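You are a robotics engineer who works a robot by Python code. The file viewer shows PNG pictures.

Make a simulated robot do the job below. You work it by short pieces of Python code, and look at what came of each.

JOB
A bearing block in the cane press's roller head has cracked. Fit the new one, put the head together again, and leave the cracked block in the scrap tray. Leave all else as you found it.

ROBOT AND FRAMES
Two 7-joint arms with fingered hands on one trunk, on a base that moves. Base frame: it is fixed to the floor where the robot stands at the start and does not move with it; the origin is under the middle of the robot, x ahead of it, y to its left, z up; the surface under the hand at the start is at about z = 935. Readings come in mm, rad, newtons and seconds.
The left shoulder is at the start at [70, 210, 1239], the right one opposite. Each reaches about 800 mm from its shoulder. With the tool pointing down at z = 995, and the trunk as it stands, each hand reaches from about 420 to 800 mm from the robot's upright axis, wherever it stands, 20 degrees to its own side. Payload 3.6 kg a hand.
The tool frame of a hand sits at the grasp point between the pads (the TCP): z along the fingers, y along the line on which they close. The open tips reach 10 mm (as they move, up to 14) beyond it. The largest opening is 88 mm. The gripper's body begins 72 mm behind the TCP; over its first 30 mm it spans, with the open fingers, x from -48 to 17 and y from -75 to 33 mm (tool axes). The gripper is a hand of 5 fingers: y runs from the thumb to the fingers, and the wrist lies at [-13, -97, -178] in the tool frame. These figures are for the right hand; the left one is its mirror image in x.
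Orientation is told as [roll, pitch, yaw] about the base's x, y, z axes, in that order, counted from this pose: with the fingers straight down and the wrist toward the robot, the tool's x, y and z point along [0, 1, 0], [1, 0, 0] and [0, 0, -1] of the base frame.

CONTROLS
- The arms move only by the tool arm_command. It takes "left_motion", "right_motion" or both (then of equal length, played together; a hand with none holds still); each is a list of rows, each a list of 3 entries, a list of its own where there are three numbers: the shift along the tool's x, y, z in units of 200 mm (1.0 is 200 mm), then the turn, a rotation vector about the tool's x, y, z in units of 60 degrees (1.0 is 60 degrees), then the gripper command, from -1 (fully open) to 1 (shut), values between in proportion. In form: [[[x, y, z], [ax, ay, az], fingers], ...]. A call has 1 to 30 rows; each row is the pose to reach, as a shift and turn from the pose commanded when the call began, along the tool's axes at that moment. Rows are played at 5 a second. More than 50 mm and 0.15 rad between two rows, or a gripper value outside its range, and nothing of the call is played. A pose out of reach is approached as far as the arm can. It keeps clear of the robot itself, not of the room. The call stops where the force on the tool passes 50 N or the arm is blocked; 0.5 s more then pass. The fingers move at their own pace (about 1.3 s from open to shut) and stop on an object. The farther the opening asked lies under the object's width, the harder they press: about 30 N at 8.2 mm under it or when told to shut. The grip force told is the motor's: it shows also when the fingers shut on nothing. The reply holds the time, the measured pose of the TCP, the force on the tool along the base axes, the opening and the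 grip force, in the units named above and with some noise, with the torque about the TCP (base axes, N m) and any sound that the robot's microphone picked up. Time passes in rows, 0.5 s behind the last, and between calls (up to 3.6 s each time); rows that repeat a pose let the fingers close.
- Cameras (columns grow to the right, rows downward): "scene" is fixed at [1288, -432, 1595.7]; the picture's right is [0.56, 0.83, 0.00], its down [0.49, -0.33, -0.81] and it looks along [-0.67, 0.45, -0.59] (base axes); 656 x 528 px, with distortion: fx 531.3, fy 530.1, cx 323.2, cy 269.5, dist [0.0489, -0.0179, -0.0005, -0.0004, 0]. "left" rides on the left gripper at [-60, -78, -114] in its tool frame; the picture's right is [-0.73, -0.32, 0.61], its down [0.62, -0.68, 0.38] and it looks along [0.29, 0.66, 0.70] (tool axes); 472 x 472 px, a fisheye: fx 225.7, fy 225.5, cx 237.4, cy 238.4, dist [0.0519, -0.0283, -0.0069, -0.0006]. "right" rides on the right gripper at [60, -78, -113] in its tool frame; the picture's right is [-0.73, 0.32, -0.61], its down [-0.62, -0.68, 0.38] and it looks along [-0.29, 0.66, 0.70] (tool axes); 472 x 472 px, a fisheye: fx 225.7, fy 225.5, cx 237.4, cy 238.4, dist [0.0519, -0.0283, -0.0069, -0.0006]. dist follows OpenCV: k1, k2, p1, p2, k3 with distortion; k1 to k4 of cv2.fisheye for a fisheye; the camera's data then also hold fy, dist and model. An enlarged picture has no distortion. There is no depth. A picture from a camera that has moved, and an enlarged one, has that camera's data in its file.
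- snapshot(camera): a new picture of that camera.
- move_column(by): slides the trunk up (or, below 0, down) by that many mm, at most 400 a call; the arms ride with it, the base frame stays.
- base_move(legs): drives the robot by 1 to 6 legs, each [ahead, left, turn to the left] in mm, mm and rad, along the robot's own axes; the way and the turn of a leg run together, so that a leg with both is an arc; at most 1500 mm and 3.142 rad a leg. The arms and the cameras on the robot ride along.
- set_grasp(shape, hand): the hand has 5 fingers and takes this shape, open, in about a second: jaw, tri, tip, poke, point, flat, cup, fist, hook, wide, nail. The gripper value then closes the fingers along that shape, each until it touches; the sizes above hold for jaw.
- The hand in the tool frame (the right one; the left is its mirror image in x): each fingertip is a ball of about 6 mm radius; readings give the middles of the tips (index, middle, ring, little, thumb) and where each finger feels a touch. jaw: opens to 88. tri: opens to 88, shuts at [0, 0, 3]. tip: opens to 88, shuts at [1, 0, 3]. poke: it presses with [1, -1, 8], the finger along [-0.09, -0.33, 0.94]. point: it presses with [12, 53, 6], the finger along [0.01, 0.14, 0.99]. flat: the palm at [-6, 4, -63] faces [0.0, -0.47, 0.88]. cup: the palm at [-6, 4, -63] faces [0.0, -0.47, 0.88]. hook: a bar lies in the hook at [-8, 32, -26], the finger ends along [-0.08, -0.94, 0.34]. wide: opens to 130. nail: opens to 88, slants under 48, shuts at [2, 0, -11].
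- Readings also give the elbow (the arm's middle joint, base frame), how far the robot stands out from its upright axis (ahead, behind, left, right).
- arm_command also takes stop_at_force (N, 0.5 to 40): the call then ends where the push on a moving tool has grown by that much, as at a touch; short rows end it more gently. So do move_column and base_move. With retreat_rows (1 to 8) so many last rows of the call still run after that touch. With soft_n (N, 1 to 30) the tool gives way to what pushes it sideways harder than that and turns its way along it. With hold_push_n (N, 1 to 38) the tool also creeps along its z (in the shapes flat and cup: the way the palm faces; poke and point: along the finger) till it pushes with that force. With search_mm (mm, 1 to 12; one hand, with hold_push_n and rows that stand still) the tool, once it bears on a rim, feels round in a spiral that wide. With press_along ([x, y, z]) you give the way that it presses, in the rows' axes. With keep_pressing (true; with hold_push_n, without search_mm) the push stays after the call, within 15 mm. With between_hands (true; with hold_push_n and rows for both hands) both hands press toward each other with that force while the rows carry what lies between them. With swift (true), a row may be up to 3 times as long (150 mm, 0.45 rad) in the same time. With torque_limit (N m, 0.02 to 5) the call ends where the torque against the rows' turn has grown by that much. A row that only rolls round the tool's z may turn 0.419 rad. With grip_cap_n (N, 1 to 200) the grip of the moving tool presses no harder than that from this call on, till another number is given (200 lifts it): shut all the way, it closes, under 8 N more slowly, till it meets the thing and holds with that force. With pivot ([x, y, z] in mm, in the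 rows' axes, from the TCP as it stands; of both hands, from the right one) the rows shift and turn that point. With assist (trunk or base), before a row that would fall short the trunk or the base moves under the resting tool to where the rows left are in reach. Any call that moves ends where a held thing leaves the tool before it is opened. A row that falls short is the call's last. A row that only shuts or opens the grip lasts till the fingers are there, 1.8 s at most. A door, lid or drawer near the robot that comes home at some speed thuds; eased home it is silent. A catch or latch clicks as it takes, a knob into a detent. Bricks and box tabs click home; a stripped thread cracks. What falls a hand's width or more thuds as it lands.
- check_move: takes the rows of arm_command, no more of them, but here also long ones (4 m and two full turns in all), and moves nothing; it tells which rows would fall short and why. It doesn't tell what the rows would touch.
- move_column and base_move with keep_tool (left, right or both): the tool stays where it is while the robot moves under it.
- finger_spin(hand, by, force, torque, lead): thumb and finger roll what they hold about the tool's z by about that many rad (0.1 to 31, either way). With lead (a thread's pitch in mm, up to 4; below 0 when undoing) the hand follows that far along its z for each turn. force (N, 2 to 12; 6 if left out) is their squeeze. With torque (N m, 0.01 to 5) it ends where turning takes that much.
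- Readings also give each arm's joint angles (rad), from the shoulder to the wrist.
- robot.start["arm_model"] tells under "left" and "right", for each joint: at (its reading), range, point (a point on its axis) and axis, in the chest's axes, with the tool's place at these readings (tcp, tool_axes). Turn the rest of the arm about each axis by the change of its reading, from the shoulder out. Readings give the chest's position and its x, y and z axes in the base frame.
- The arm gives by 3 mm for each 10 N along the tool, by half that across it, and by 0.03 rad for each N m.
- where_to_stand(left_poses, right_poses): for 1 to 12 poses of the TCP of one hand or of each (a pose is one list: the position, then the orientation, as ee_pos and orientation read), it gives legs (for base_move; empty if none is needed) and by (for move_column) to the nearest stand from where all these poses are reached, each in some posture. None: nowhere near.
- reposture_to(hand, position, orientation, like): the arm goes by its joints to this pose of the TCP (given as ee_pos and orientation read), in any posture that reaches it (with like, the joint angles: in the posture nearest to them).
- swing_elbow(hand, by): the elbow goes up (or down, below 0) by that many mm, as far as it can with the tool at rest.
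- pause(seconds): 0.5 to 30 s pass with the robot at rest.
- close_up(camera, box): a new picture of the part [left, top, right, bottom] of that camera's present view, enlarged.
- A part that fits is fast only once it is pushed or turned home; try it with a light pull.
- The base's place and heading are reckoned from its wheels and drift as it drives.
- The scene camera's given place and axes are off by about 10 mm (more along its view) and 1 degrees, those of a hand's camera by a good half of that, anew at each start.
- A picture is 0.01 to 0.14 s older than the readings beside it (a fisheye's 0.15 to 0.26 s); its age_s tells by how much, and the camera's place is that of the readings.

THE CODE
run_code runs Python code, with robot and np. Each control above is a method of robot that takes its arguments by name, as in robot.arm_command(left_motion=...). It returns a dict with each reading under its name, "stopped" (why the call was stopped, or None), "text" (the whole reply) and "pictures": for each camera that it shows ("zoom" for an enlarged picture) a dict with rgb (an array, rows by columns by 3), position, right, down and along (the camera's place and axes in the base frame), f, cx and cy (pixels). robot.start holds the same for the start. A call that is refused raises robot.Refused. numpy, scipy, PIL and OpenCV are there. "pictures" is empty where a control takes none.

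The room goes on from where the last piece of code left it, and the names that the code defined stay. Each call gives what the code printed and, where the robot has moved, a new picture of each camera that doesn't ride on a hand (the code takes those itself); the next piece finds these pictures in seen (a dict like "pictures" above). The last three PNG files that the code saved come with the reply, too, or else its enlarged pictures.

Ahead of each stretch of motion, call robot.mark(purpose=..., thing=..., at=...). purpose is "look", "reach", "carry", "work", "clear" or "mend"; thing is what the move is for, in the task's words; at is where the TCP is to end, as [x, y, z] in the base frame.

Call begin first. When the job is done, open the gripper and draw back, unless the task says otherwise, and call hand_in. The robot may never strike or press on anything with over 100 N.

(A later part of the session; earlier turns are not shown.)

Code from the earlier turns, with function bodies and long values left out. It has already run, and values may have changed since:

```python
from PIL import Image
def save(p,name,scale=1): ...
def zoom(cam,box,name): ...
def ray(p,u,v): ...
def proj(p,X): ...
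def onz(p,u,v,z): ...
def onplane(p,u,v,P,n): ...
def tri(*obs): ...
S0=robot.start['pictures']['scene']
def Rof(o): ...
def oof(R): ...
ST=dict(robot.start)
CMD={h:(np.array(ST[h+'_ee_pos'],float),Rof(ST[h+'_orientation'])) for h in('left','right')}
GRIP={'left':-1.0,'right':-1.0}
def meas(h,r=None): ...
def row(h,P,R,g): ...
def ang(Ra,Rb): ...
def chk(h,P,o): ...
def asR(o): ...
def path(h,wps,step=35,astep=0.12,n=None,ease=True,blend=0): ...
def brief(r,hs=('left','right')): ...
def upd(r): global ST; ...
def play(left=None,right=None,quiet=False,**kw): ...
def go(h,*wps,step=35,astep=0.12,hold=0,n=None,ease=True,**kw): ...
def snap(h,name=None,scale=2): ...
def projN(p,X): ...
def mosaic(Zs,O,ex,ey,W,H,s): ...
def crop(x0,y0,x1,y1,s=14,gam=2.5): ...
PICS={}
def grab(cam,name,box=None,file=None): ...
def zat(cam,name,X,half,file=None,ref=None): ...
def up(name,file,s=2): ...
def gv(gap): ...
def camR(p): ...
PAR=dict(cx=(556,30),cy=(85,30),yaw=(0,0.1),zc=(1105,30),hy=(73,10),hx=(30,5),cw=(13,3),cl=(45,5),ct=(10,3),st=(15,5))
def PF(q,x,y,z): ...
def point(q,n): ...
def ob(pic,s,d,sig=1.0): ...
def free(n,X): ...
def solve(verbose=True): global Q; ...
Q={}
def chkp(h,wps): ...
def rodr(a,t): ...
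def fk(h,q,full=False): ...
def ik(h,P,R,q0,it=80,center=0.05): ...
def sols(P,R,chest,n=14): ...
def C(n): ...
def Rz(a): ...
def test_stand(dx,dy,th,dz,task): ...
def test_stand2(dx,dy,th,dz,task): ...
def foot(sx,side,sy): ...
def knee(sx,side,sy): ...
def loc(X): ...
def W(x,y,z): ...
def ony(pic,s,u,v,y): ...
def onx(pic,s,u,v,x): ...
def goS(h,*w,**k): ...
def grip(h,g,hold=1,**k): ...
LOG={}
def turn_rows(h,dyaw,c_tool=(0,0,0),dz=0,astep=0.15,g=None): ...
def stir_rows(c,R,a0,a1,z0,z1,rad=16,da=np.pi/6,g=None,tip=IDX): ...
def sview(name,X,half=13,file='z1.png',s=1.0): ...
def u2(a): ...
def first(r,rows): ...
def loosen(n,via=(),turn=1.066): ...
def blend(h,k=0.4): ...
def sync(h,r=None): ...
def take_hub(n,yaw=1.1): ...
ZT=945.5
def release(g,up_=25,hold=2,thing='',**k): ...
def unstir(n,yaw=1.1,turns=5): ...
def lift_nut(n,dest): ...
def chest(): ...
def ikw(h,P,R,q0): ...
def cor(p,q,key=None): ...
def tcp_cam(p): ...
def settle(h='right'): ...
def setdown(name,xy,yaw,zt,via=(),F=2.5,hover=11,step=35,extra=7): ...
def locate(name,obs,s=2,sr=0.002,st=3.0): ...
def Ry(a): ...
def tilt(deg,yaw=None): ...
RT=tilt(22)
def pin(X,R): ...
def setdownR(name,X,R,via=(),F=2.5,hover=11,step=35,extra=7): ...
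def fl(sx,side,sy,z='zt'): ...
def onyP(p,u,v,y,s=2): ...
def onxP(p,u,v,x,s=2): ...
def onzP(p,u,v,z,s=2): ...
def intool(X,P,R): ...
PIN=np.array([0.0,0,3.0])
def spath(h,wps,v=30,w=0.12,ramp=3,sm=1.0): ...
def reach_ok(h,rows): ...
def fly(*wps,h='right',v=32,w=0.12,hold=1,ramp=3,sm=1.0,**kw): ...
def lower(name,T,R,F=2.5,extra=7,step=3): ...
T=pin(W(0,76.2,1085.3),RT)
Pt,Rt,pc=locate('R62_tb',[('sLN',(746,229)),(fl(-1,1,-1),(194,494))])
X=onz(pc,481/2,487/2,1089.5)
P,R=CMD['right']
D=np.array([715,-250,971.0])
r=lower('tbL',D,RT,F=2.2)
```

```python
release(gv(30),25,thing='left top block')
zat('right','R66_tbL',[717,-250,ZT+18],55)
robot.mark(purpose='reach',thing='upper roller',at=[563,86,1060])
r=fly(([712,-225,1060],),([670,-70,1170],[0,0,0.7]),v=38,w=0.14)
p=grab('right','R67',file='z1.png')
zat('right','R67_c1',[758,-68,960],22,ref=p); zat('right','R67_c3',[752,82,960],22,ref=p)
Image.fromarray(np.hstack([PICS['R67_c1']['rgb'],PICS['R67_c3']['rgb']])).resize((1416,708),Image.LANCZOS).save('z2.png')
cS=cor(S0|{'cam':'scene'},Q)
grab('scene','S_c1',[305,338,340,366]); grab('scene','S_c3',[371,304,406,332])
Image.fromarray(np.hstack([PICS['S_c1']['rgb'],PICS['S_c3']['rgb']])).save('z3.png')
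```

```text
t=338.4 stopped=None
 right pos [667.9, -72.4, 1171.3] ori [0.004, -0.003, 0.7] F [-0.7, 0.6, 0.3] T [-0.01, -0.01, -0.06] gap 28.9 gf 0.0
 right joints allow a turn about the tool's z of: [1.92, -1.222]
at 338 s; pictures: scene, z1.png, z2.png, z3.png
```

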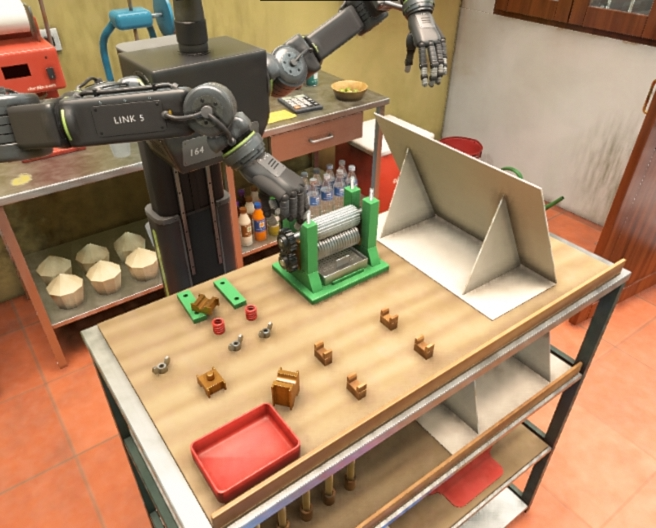

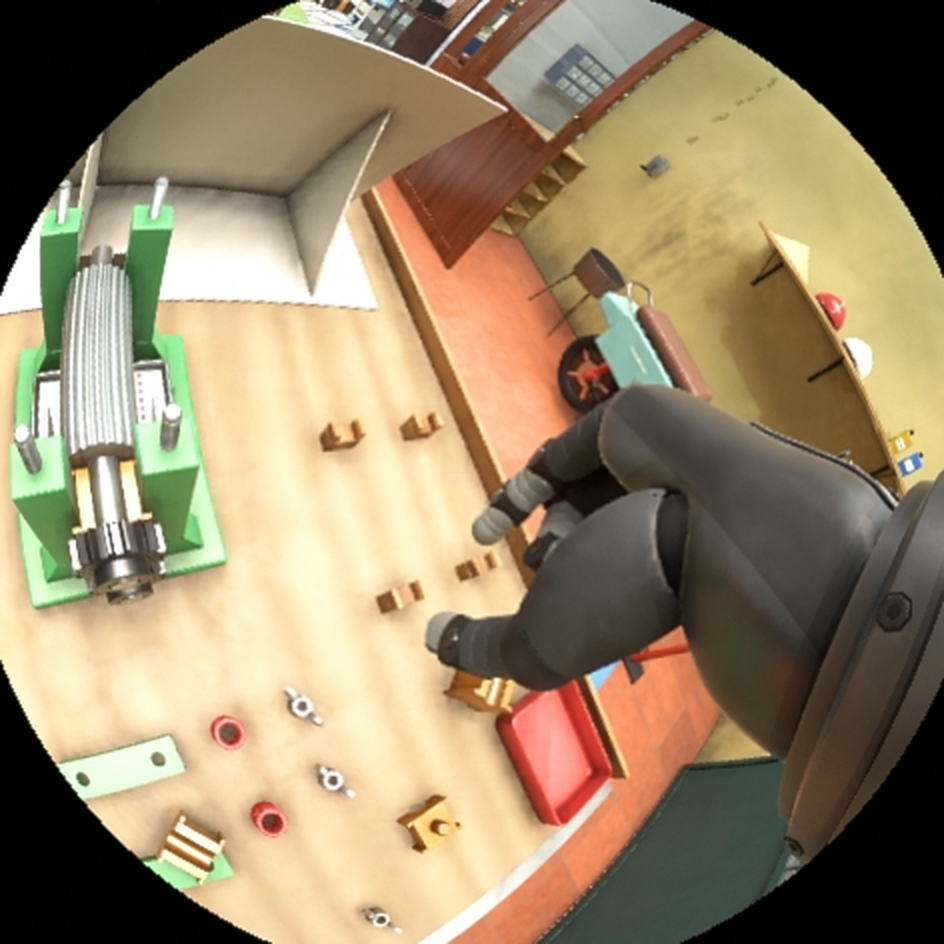

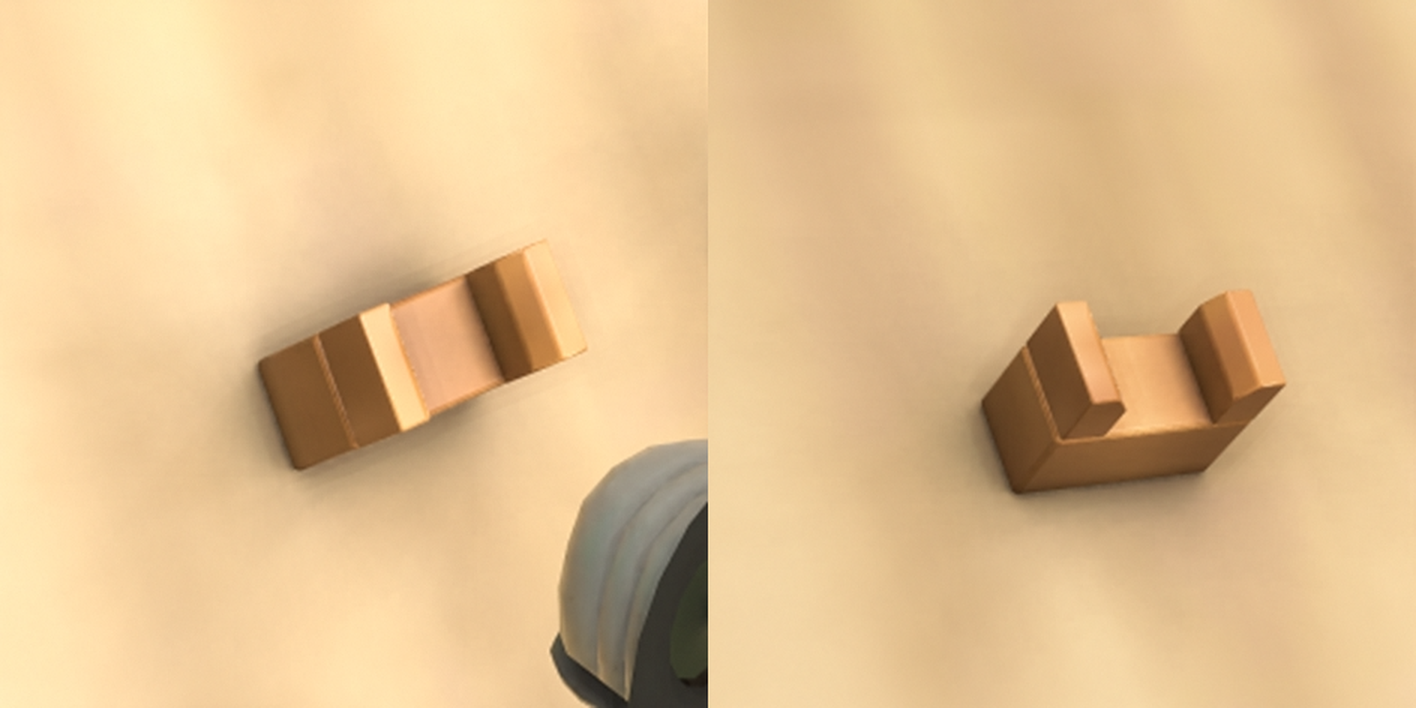

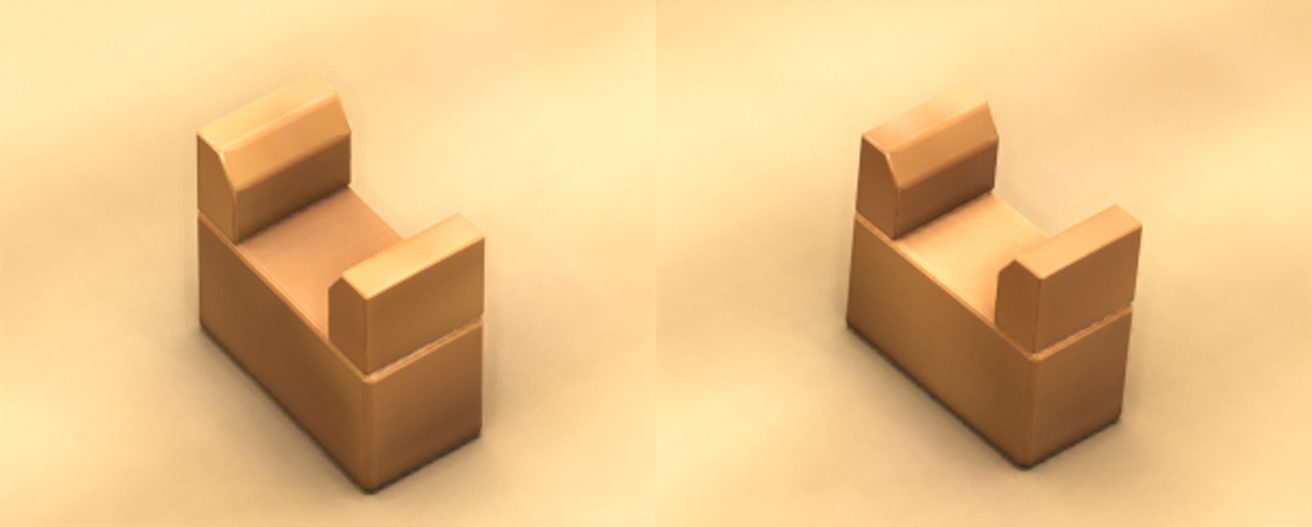

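```python
PAR.update(kx=(755,20),ky=(5,20),kyaw=(0.035,0.05),kh=(75,5),kl=(16,4),kw=(8,3),kt=(975,15),ztab=(945,8),kgap=(9,3),kf=(962,10))
def KF(q,x,y,z):
    c,s=np.cos(q['kyaw']),np.sin(q['kyaw']); return np.array([q['kx']+c*x-s*y,q['ky']+s*x+c*y,z])
def kp(side,sx,sy,top): return lambda q: KF(q,sx*q['kl'],side*q['kh']+sy*q['kw'],q['kt'] if top else q['ztab'])
def kin(side,sx,sy): return lambda q: KF(q,sx*q['kgap'],side*q['kh']+sy*q['kw'],q['kf'])
ob('S_c1',1,[(kp(-1,-1,-1,1),(197,131)),(kp(-1,-1,1,1),(313,73)),(kp(-1,1,-1,1),(366,298)),(kp(-1,1,1,1),(485,238)),(kp(-1,1,-1,0),(370,496)),(kp(-1,-1,-1,0),(198,330)),(kp(-1,1,1,0),(482,436)),(kin(-1,-1,-1),(236,241)),(kin(-1,-1,1),(350,183))],2.5)
ob('S_c3',1,[(kp(1,-1,-1,1),(206,137)),(kp(1,1,-1,1),(384,279)),(kp(1,1,1,1),(486,224)),(kp(1,1,-1,0),(371,471)),(kp(1,-1,-1,0),(189,328)),(kp(1,1,1,0),(465,420)),(kin(1,-1,-1),(240,239))],2.5)
ob('R67_c1',1.5,[(kp(-1,-1,1,1),(359,315)),(kp(-1,-1,-1,1),(402,431)),(kp(-1,1,1,1),(546,240)),(kp(-1,1,-1,1),(587,349)),(kp(-1,-1,1,0),(256,363)),(kp(-1,-1,-1,0),(297,471)),(kin(-1,1,-1),(506,381)),(kin(-1,1,1),(466,276))],1.5)
ob('R67_c3',1.5,[(kp(1,-1,1,1),(349,302)),(kp(1,-1,-1,1),(384,403)),(kp(1,1,1,1),(543,290)),(kp(1,1,-1,1),(578,384)),(kp(1,-1,1,0),(272,403)),(kp(1,-1,-1,0),(306,494)),(kp(1,1,-1,0),(495,474))],1.5)
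zat('right','R67_pR',W(0,-75,1110),50,ref=PICS['R67']); up('R67_pR','z1.png')
zat('right','R67_pL',W(0,75,1120),36,ref=PICS['R67']); up('R67_pL','z2.png')
zat('right','R67_tb',[540,-180,965],30,ref=PICS['R67']); up('R67_tb','z3.png')
```

```text
at 338 s; pictures: z1.png, z2.png, z3.png
```

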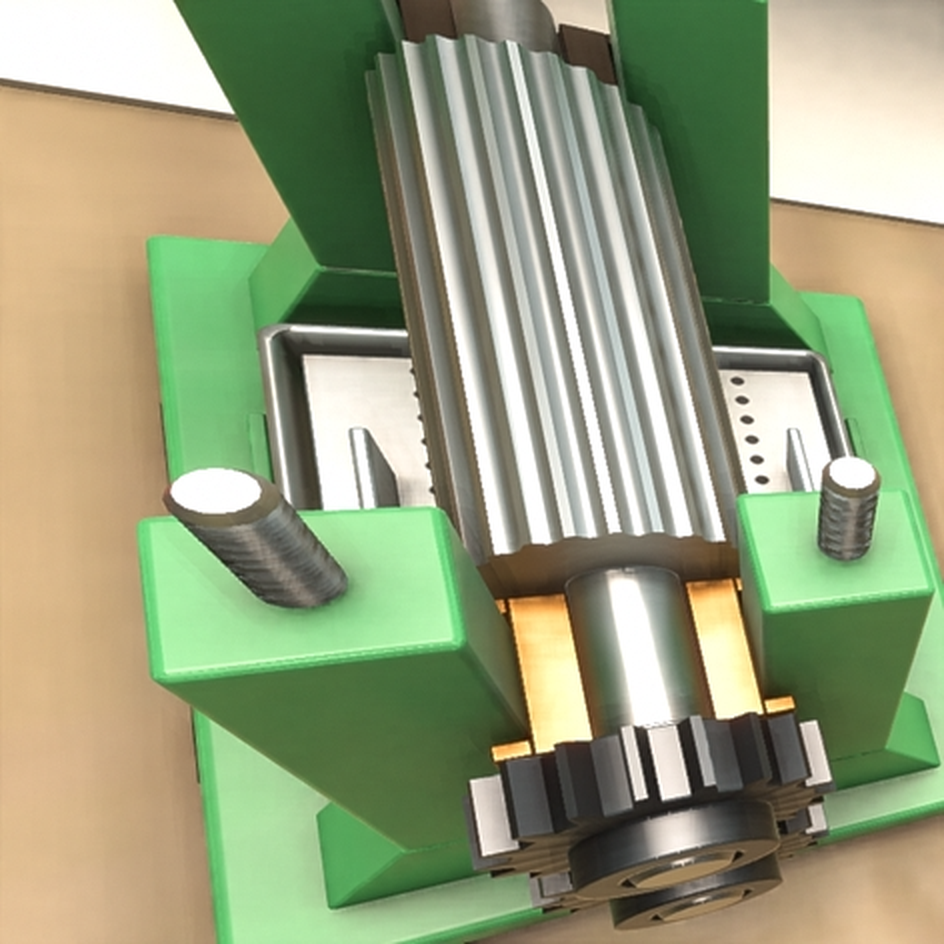

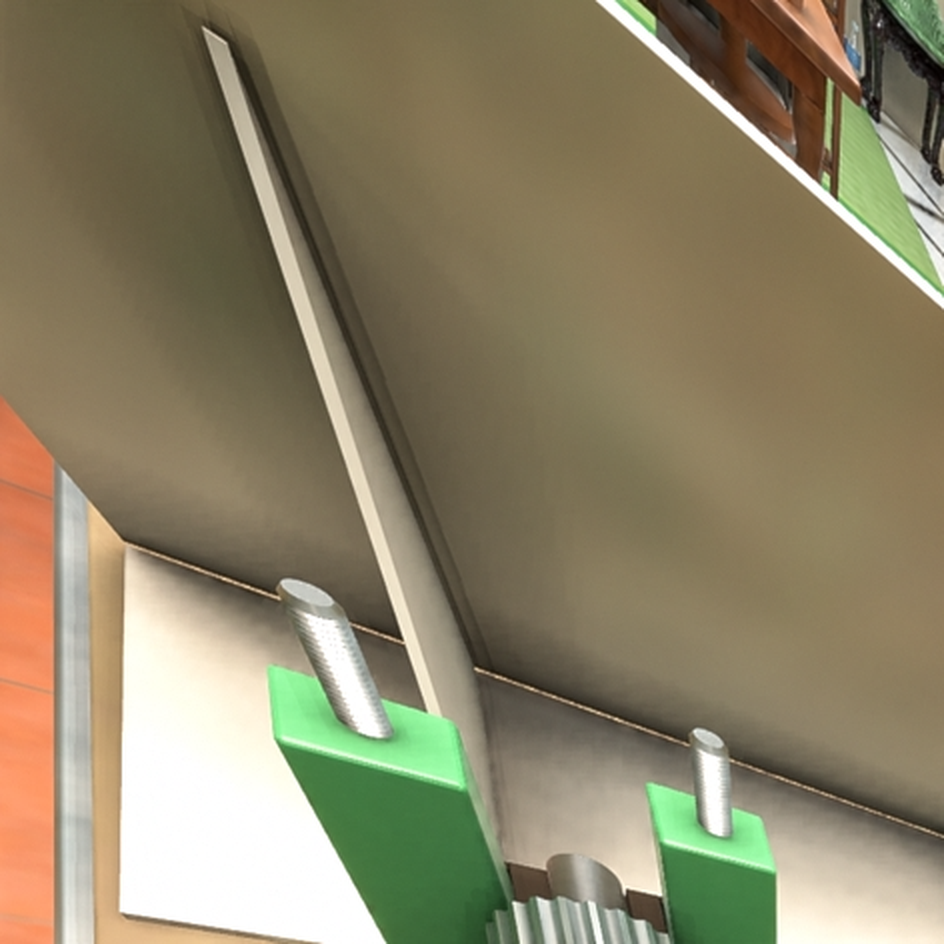

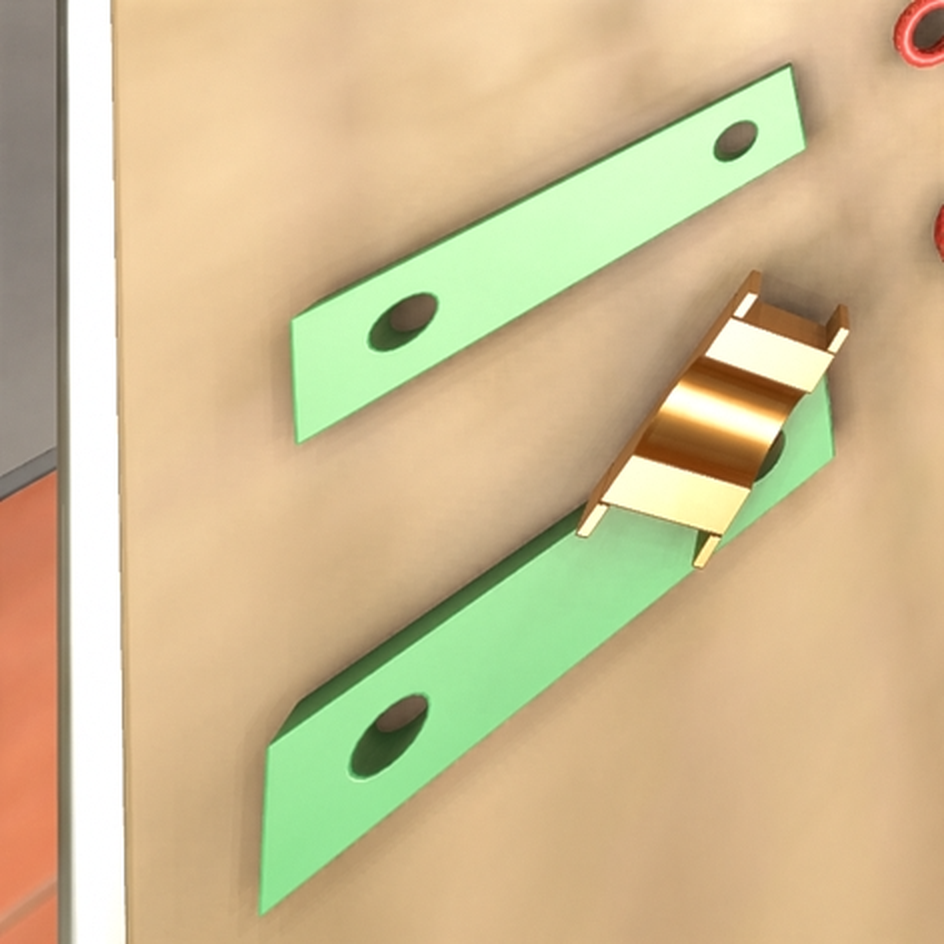

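```python
ob('R67_pR',2,{'sRN':(216,490),'sRF':(853,472)},1.5); ob('R67_pL',2,{'sLN':(308,592),'sLF':(708,740)},1.5)
ob('R61_tb',2,[('sLN',(704,243)),(fl(-1,1,-1),(216,488)),(fl(1,1,-1),(442,724))])
PAR.update(zm=(1061,4))
ob('R67_pR',2,[(fl(1,-1,-1,'zm'),(794,709)),(fl(-1,-1,-1,'zm'),(494,759))],1.5)
solve()
pc=C('R67_pR')
print('roller ends',onxP(pc,625,533,0),onxP(pc,520,45,0),'journal w',onzP(pc,568,590,1061),onzP(pc,683,585,1061))
print('gear',onzP(pc,470,783,1061),onzP(pc,830,780,1061),onzP(pc,817,722,1061),onzP(pc,476,857,1061), 'roller sides',onzP(pc,433,495,1061),onzP(pc,745,493,1061))
print('left journal end',onxP(C('R67_pL'),575,853,0))
print(KF(Q,0,-Q['kh'],Q['kf']),KF(Q,0,Q['kh'],Q['kf']))
```

```text
{'cx': '563.2±0.4', 'cy': '91.4±0.4', 'yaw': '0.036±0.002', 'zc': '1114.2±0.7', 'hy': '75.1±0.1', 'hx': '30.0±0.1', 'cw': '12.7±0.0', 'cl': '44.7±0.1', 'ct': '11.4±0.1', 'st': '14.4±0.1', 'dx': '-0.160±0.550', 'dy': '0.389±0.838', 'dth': '0.001±0.002', 'fx': '59.2±0.3', 'px': '42.1±0.3', 'pw': '11.3±0.1', 'zb': '960.1±0.9', 'zk': '996.0±0.9', 'ox': '0.621±0.433', 'oy': '0.447±0.397', 'oz': '-0.015±0.364', 'zt': '1077.0±0.8', 'bx': '20.8±0.1', 'by': '15.8±0.2', 'kx': '766.5±0.6', 'ky': '8.4±0.6', 'kyaw': '0.035±0.002', 'kh': '75.1±0.2', 'kl': '15.5±0.1', 'kw': '7.8±0.1', 'kt': '972.9±0.9', 'ztab': '942.9±0.9', 'kgap': '8.6±0.3', 'kf': '961.8±1.0', 'zm': '1058.7±1.5'}
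scene [  9.48  -6.46 -20.  ] [-0.12  0.36  0.08]
left [-5.68 -2.98 -3.84] [-0.33  0.08 -0.57]
right [ 0.47 -2.6   3.53] [ 0.33 -0.04  0.34]
  res L2_face cL-+ [-2.28 -1.35]
  res L2_face cL-+b [ 2.82 -0.07]
  res S_tips  [-3.89 -4.1 ]
  res R4_nut sRN [1.17 2.14]
  res R7_nut cR-+b [0.42 3.34]
  res R18_nut sRF [ 0.77 -2.16]
  res R18_nut cR++ [-0.6   2.22]
  res R33_cap sRF [0.41 2.86]
  res R38_cap sLN [-0.79  2.12]
  res R37_cap  [-2.01  1.09]
roller ends [  0.  -10.1 987.8] [   0.   140.9 1004.3] journal w [  -8.   -60.1 1061. ] [   7.9  -61.3 1061. ]
gear [ -23.7  -95.  1061. ] [  23.2 -108.8 1061. ] [  23.4  -95.8 1061. ] [ -24.3 -108.1 1061. ] roller sides [ -22.5  -38.2 1061. ] [  20.9  -40.4 1061. ]
left journal end [   0.    36.9 1113.4]
[769.09 -66.67 961.77] [763.86  83.43 961.77]
at 338 s; pictures: none, as the robot has not moved
```

```python
YAW=Q['yaw']; R0Y=Rof([0,0,YAW]); ZA=1060.0
r=upd(robot.set_grasp(shape='jaw',hand='right')); GRIP['right']=-1
T=W(0,-11.5,ZA-8)
r=fly(([610,30,1185],[0,0,0.3],gv(78)),(T+[0,0,115],R0Y,gv(72)),(T+[0,0,52],R0Y,gv(68)),v=32,grip_cap_n=200); print(settle(),r['right_fingertips'],r['right_joint angles'])
p=grab('right','R68',file='z1.png')
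zat('right','R68_r',W(0,-50,1090),60,ref=p); up('R68_r','z2.png')
sview('S_g',W(0,0,1100),50,file='z3.png');
```

```text
t=342.4 stopped=None
 right pos [561.2, 80.7, 1107.6] ori [0.003, -0.001, 0.037] F [-0.3, -0.4, -0.1] T [0.01, 0.02, 0.0] gap 68.9 gf 0.0
 right joints allow a turn about the tool's z of: [1.047, -2.618]
[ 561.9    81.07 1106.62] [[3.5, 39.1, 5.2], [-8.7, 38.0, 3.1], [-23.2, 40.1, -0.4], [-36.1, 40.9, -12.1], [-0.2, -33.2, 3.3]] [2.22, 0.183, -2.026, 2.011, 1.377, -1.192, 1.916]
at 342 s; pictures: scene, z1.png, z2.png, z3.png
```

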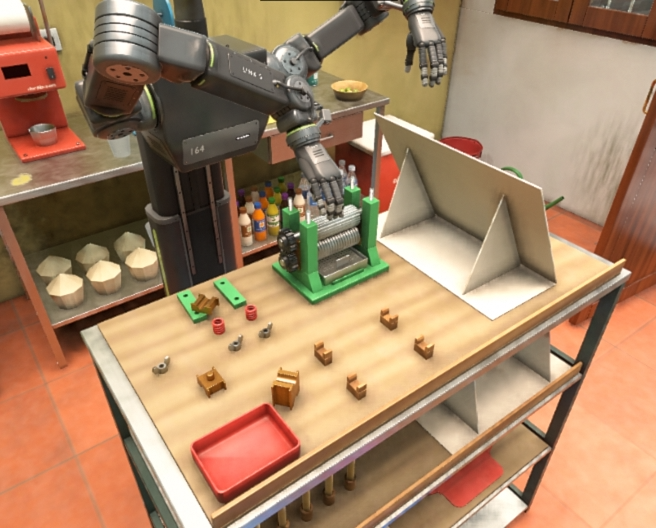

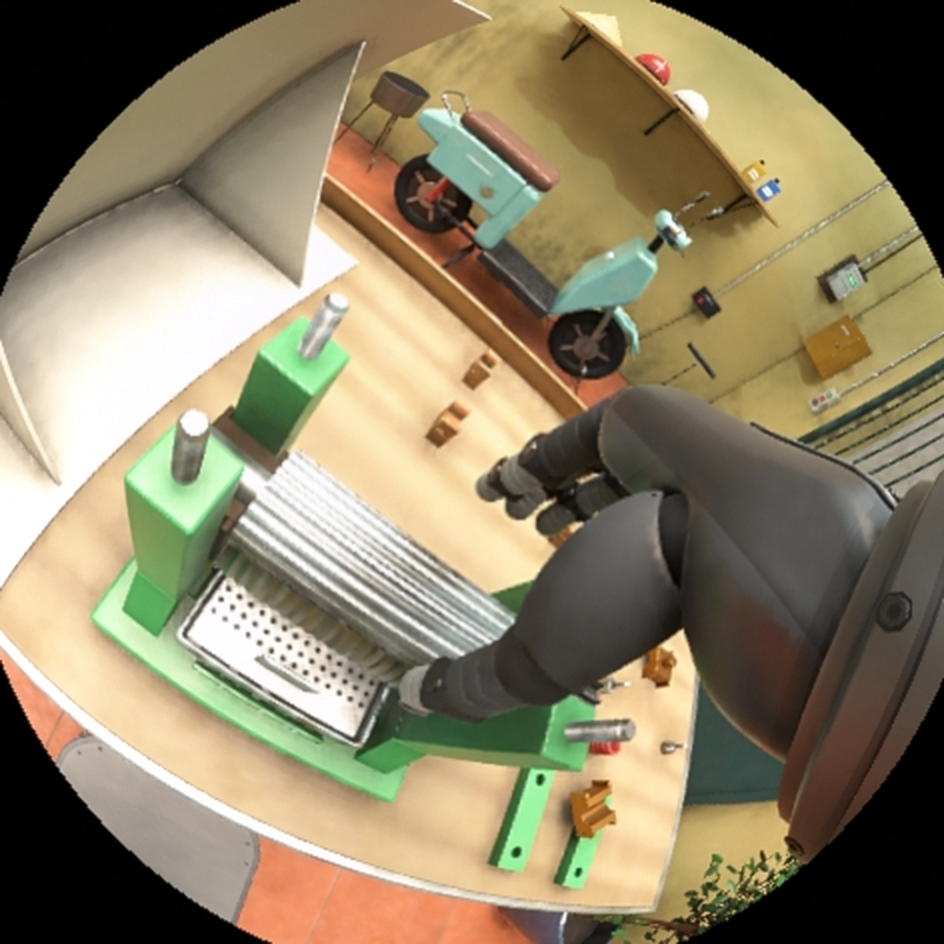

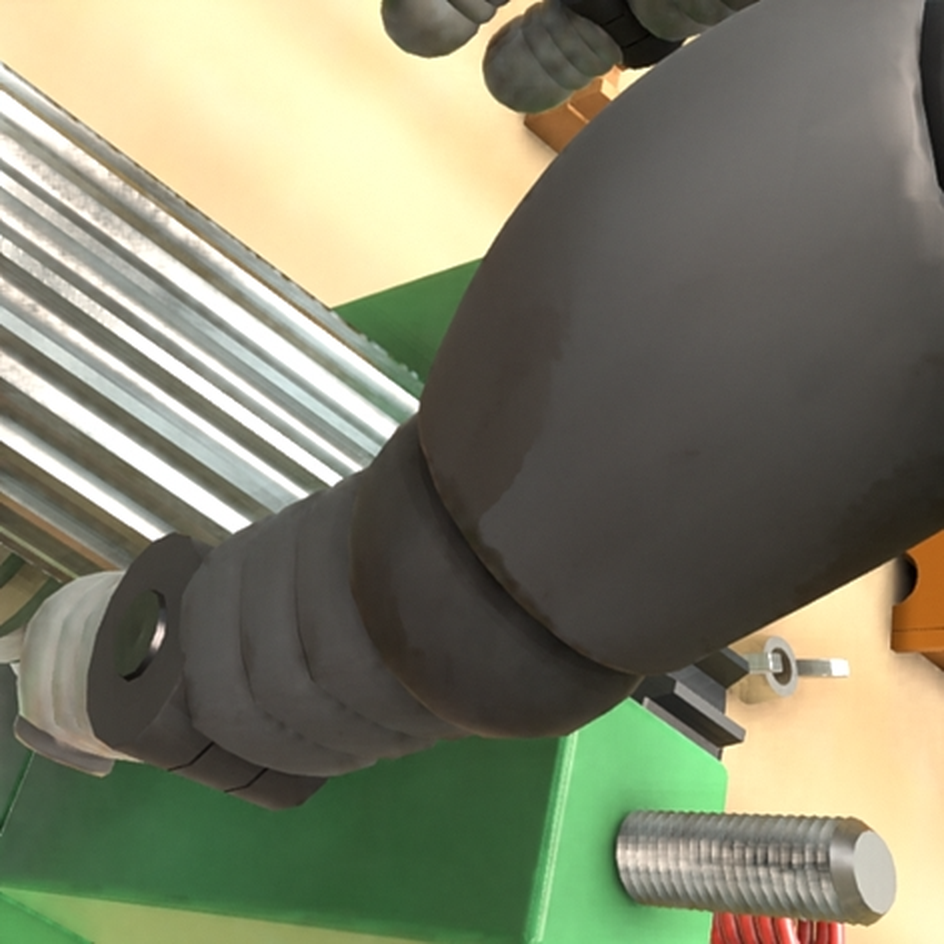

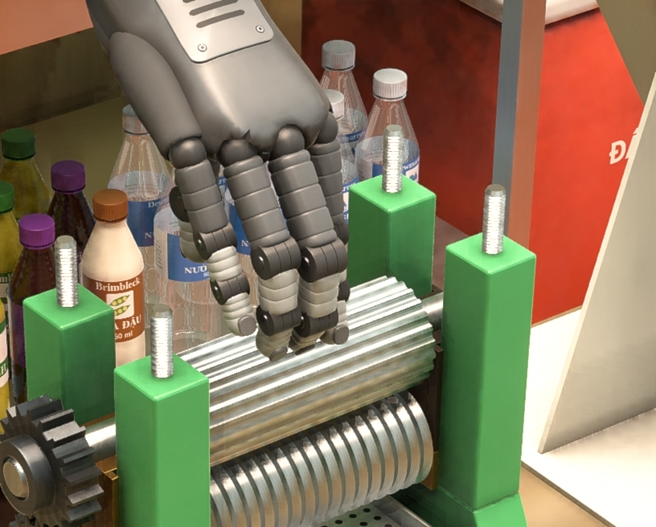

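```python
sview('S_gear0',W(0,-105,1040),26,file='z3.png')
r=go('right',(T,R0Y,gv(70)),step=12,stop_at_force=4); assert not r['stopped']
r=grip('right',1,hold=3); print(r['right_fingertips'])
LOG['rol']=dict(meas=meas('right'),cmd=CMD['right'],touch=ST.get('right_touch'))
p=grab('right','R69',file='z1.png')
sview('S_g',W(0,0,1080),50,file='z2.png');
```

```text
t=345.0 stopped=None
 right pos [565.3, 78.7, 1053.0] ori [0.003, -0.001, 0.037] F [0.2, 0.0, 0.0] T [-0.03, 0.0, -0.03] gap 69.9 gf 0.0
 right joints allow a turn about the tool's z of: [1.222, -1.047]
t=347.5 stopped=None
 right pos [564.8, 79.7, 1051.0] ori [0.001, 0.0, 0.037] F [0.3, -1.5, -0.2] T [-0.13, -0.03, -0.05] gap 25.0 gf 29.9
 left_mean force: [-0.02, 0.14, -0.01]
 right_mean force: [0.64, -0.14, 0.02]
 right_touch: [[10.5, 15.0, 2.2], [-8.2, 15.0, 2.2], [-23.1, 17.0, -0.8], [-34.4, 18.1, -10.4], [1.5, -23.6, -2.9]]
 right joints allow a turn about the tool's z of: [1.222, -1.047]
[[11.6, 17.5, 4.4], [-7.9, 17.4, 4.7], [-22.7, 20.8, -0.3], [-34.8, 21.9, -10.2], [1.2, -25.7, 2.9]]
at 347 s; pictures: scene, z3.png, z1.png, z2.png
```

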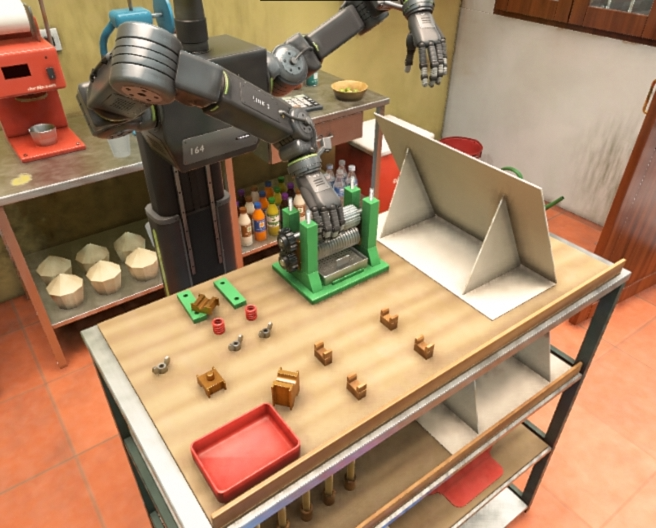

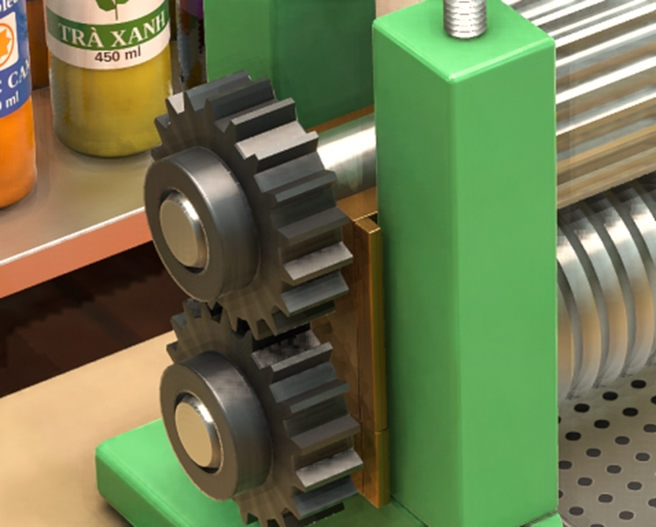

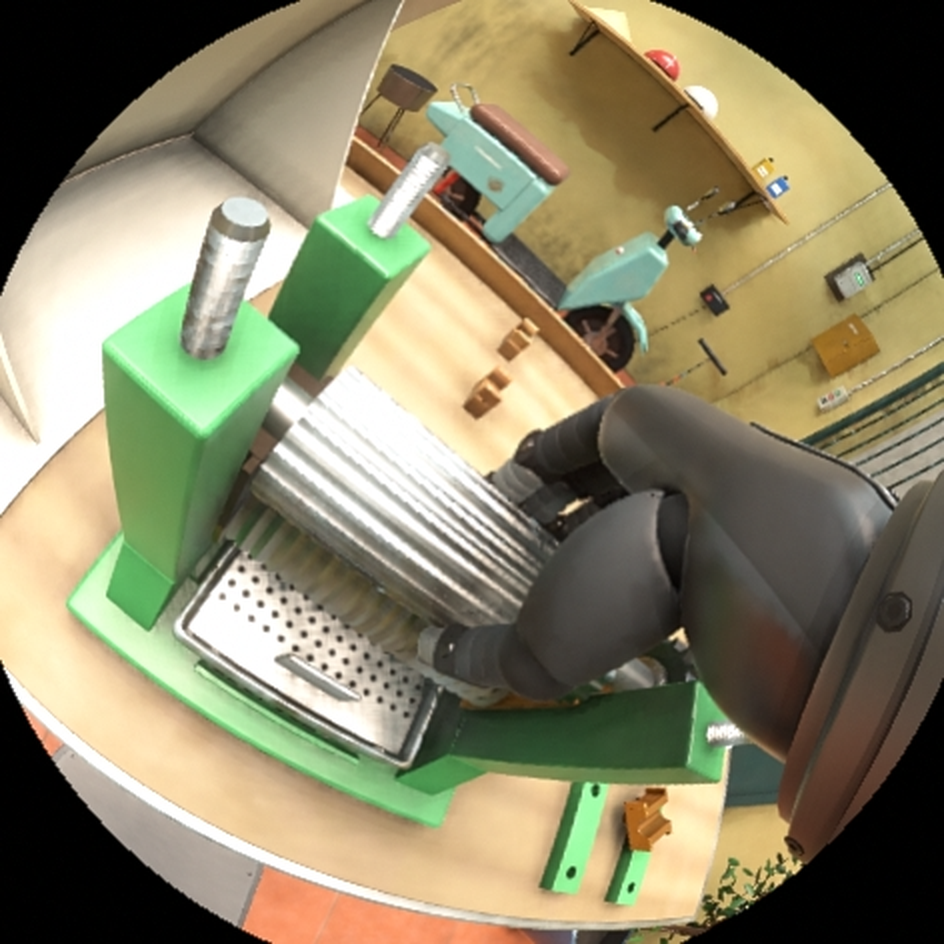

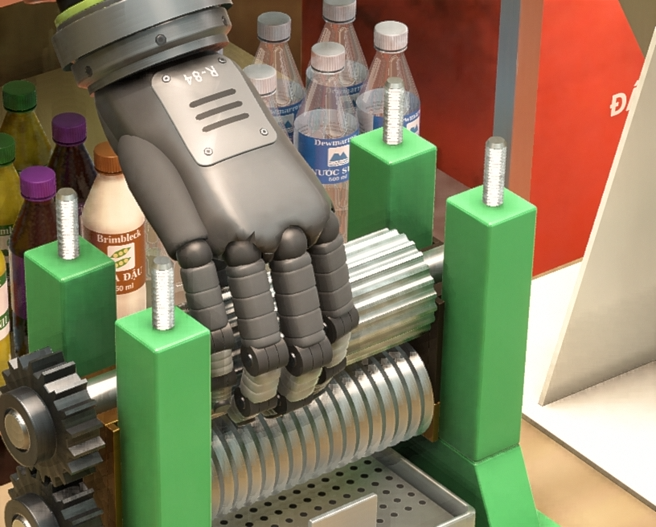

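```python
robot.mark(purpose='carry',thing='upper roller',at=[767,-3,962])
P,R=CMD['right']
r=go('right',(P+[0,0,13],),step=2.2,ease=False,stop_at_force=24,hold=2); print(r['right_fingertips'])
p=grab('right','R70',file='z1.png')
sview('S_g',W(0,0,1080),50,file='z2.png'); sview('S_gear1',W(0,-105,1040),26,file='z3.png');
```

```text
t=349.7 stopped=None
 right pos [564.5, 80.4, 1064.2] ori [0.001, -0.001, 0.038] F [-0.8, 0.9, -16.3] T [0.05, -0.03, 0.03] gap 24.4 gf 30.3
 left_mean force: [-0.18, 0.26, -0.09]
 right_mean force: [-0.46, 1.04, -16.12]
 right_touch: [[2.7, 17.1, 1.3], [-9.5, 15.7, 3.4], [-22.2, 16.7, 0.4], [-34.3, 16.1, -9.9], [2.1, -24.3, -3.0]]
 right joints allow a turn about the tool's z of: [1.222, -1.047]
[[1.7, 19.4, 3.3], [-9.2, 18.5, 4.0], [-22.3, 20.1, -0.3], [-34.8, 20.1, -10.1], [2.8, -25.9, 2.3]]
at 350 s; pictures: scene, z1.png, z2.png, z3.png
```

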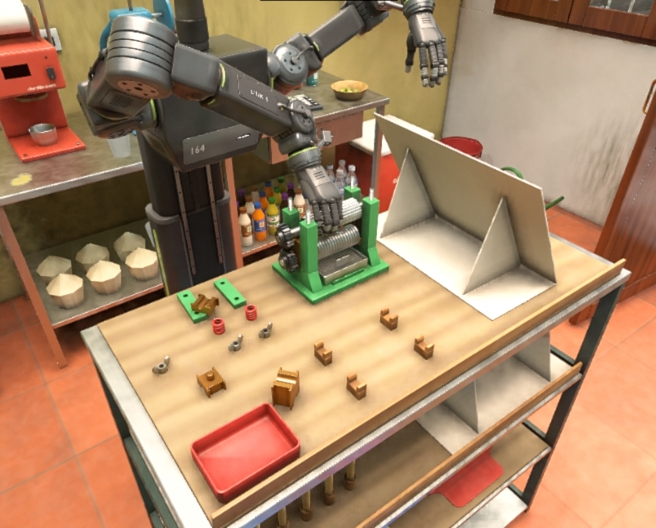

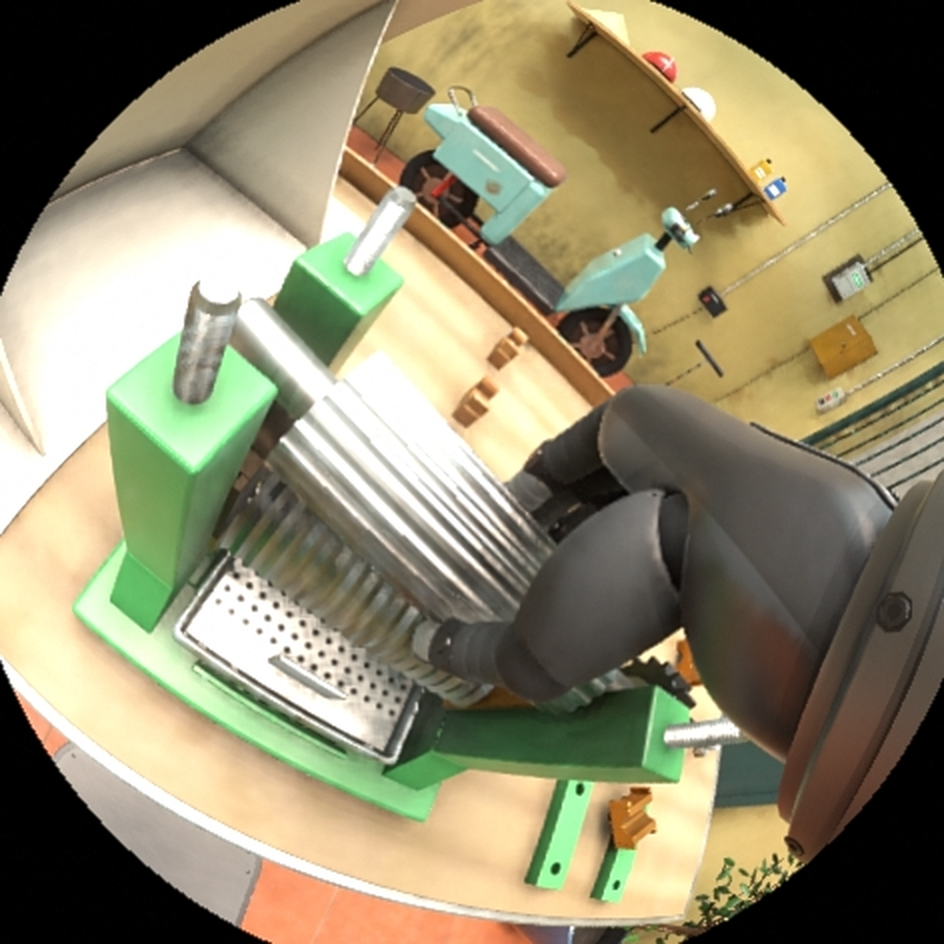

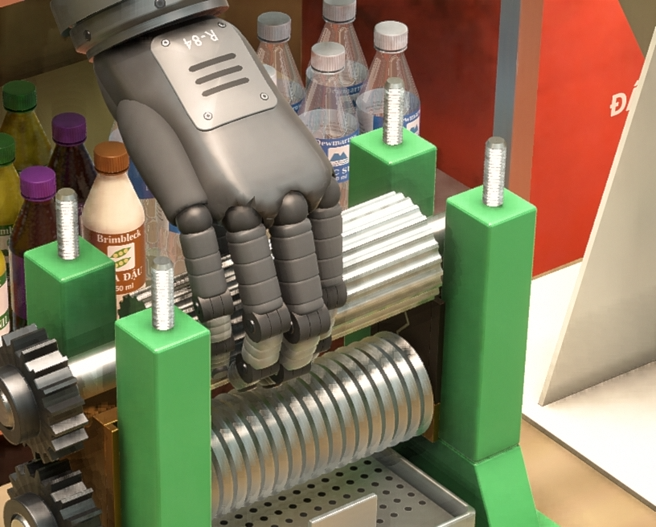

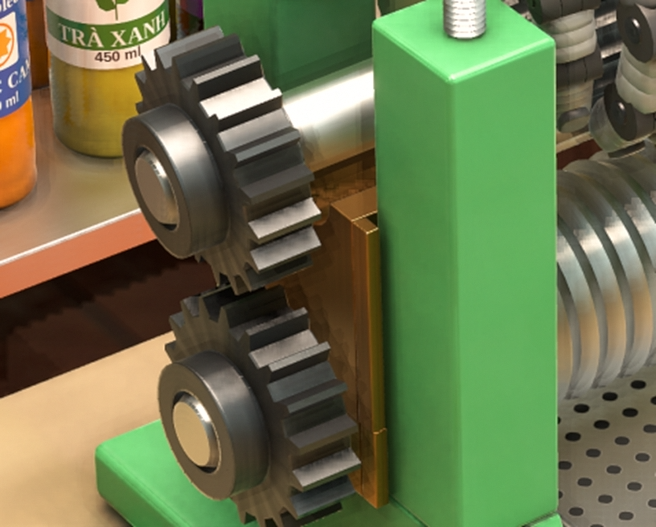

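```python
zat('left','L4_j',W(0,92,1070),22); up('L4_j','z1.png')
zat('right','R70_j',W(0,75,1080),55); up('R70_j','z2.png')
sview('S_g2',W(0,-112,1066),12,file='z3.png',s=1.5);
```

```text
at 350 s; pictures: z1.png, z2.png, z3.png
```

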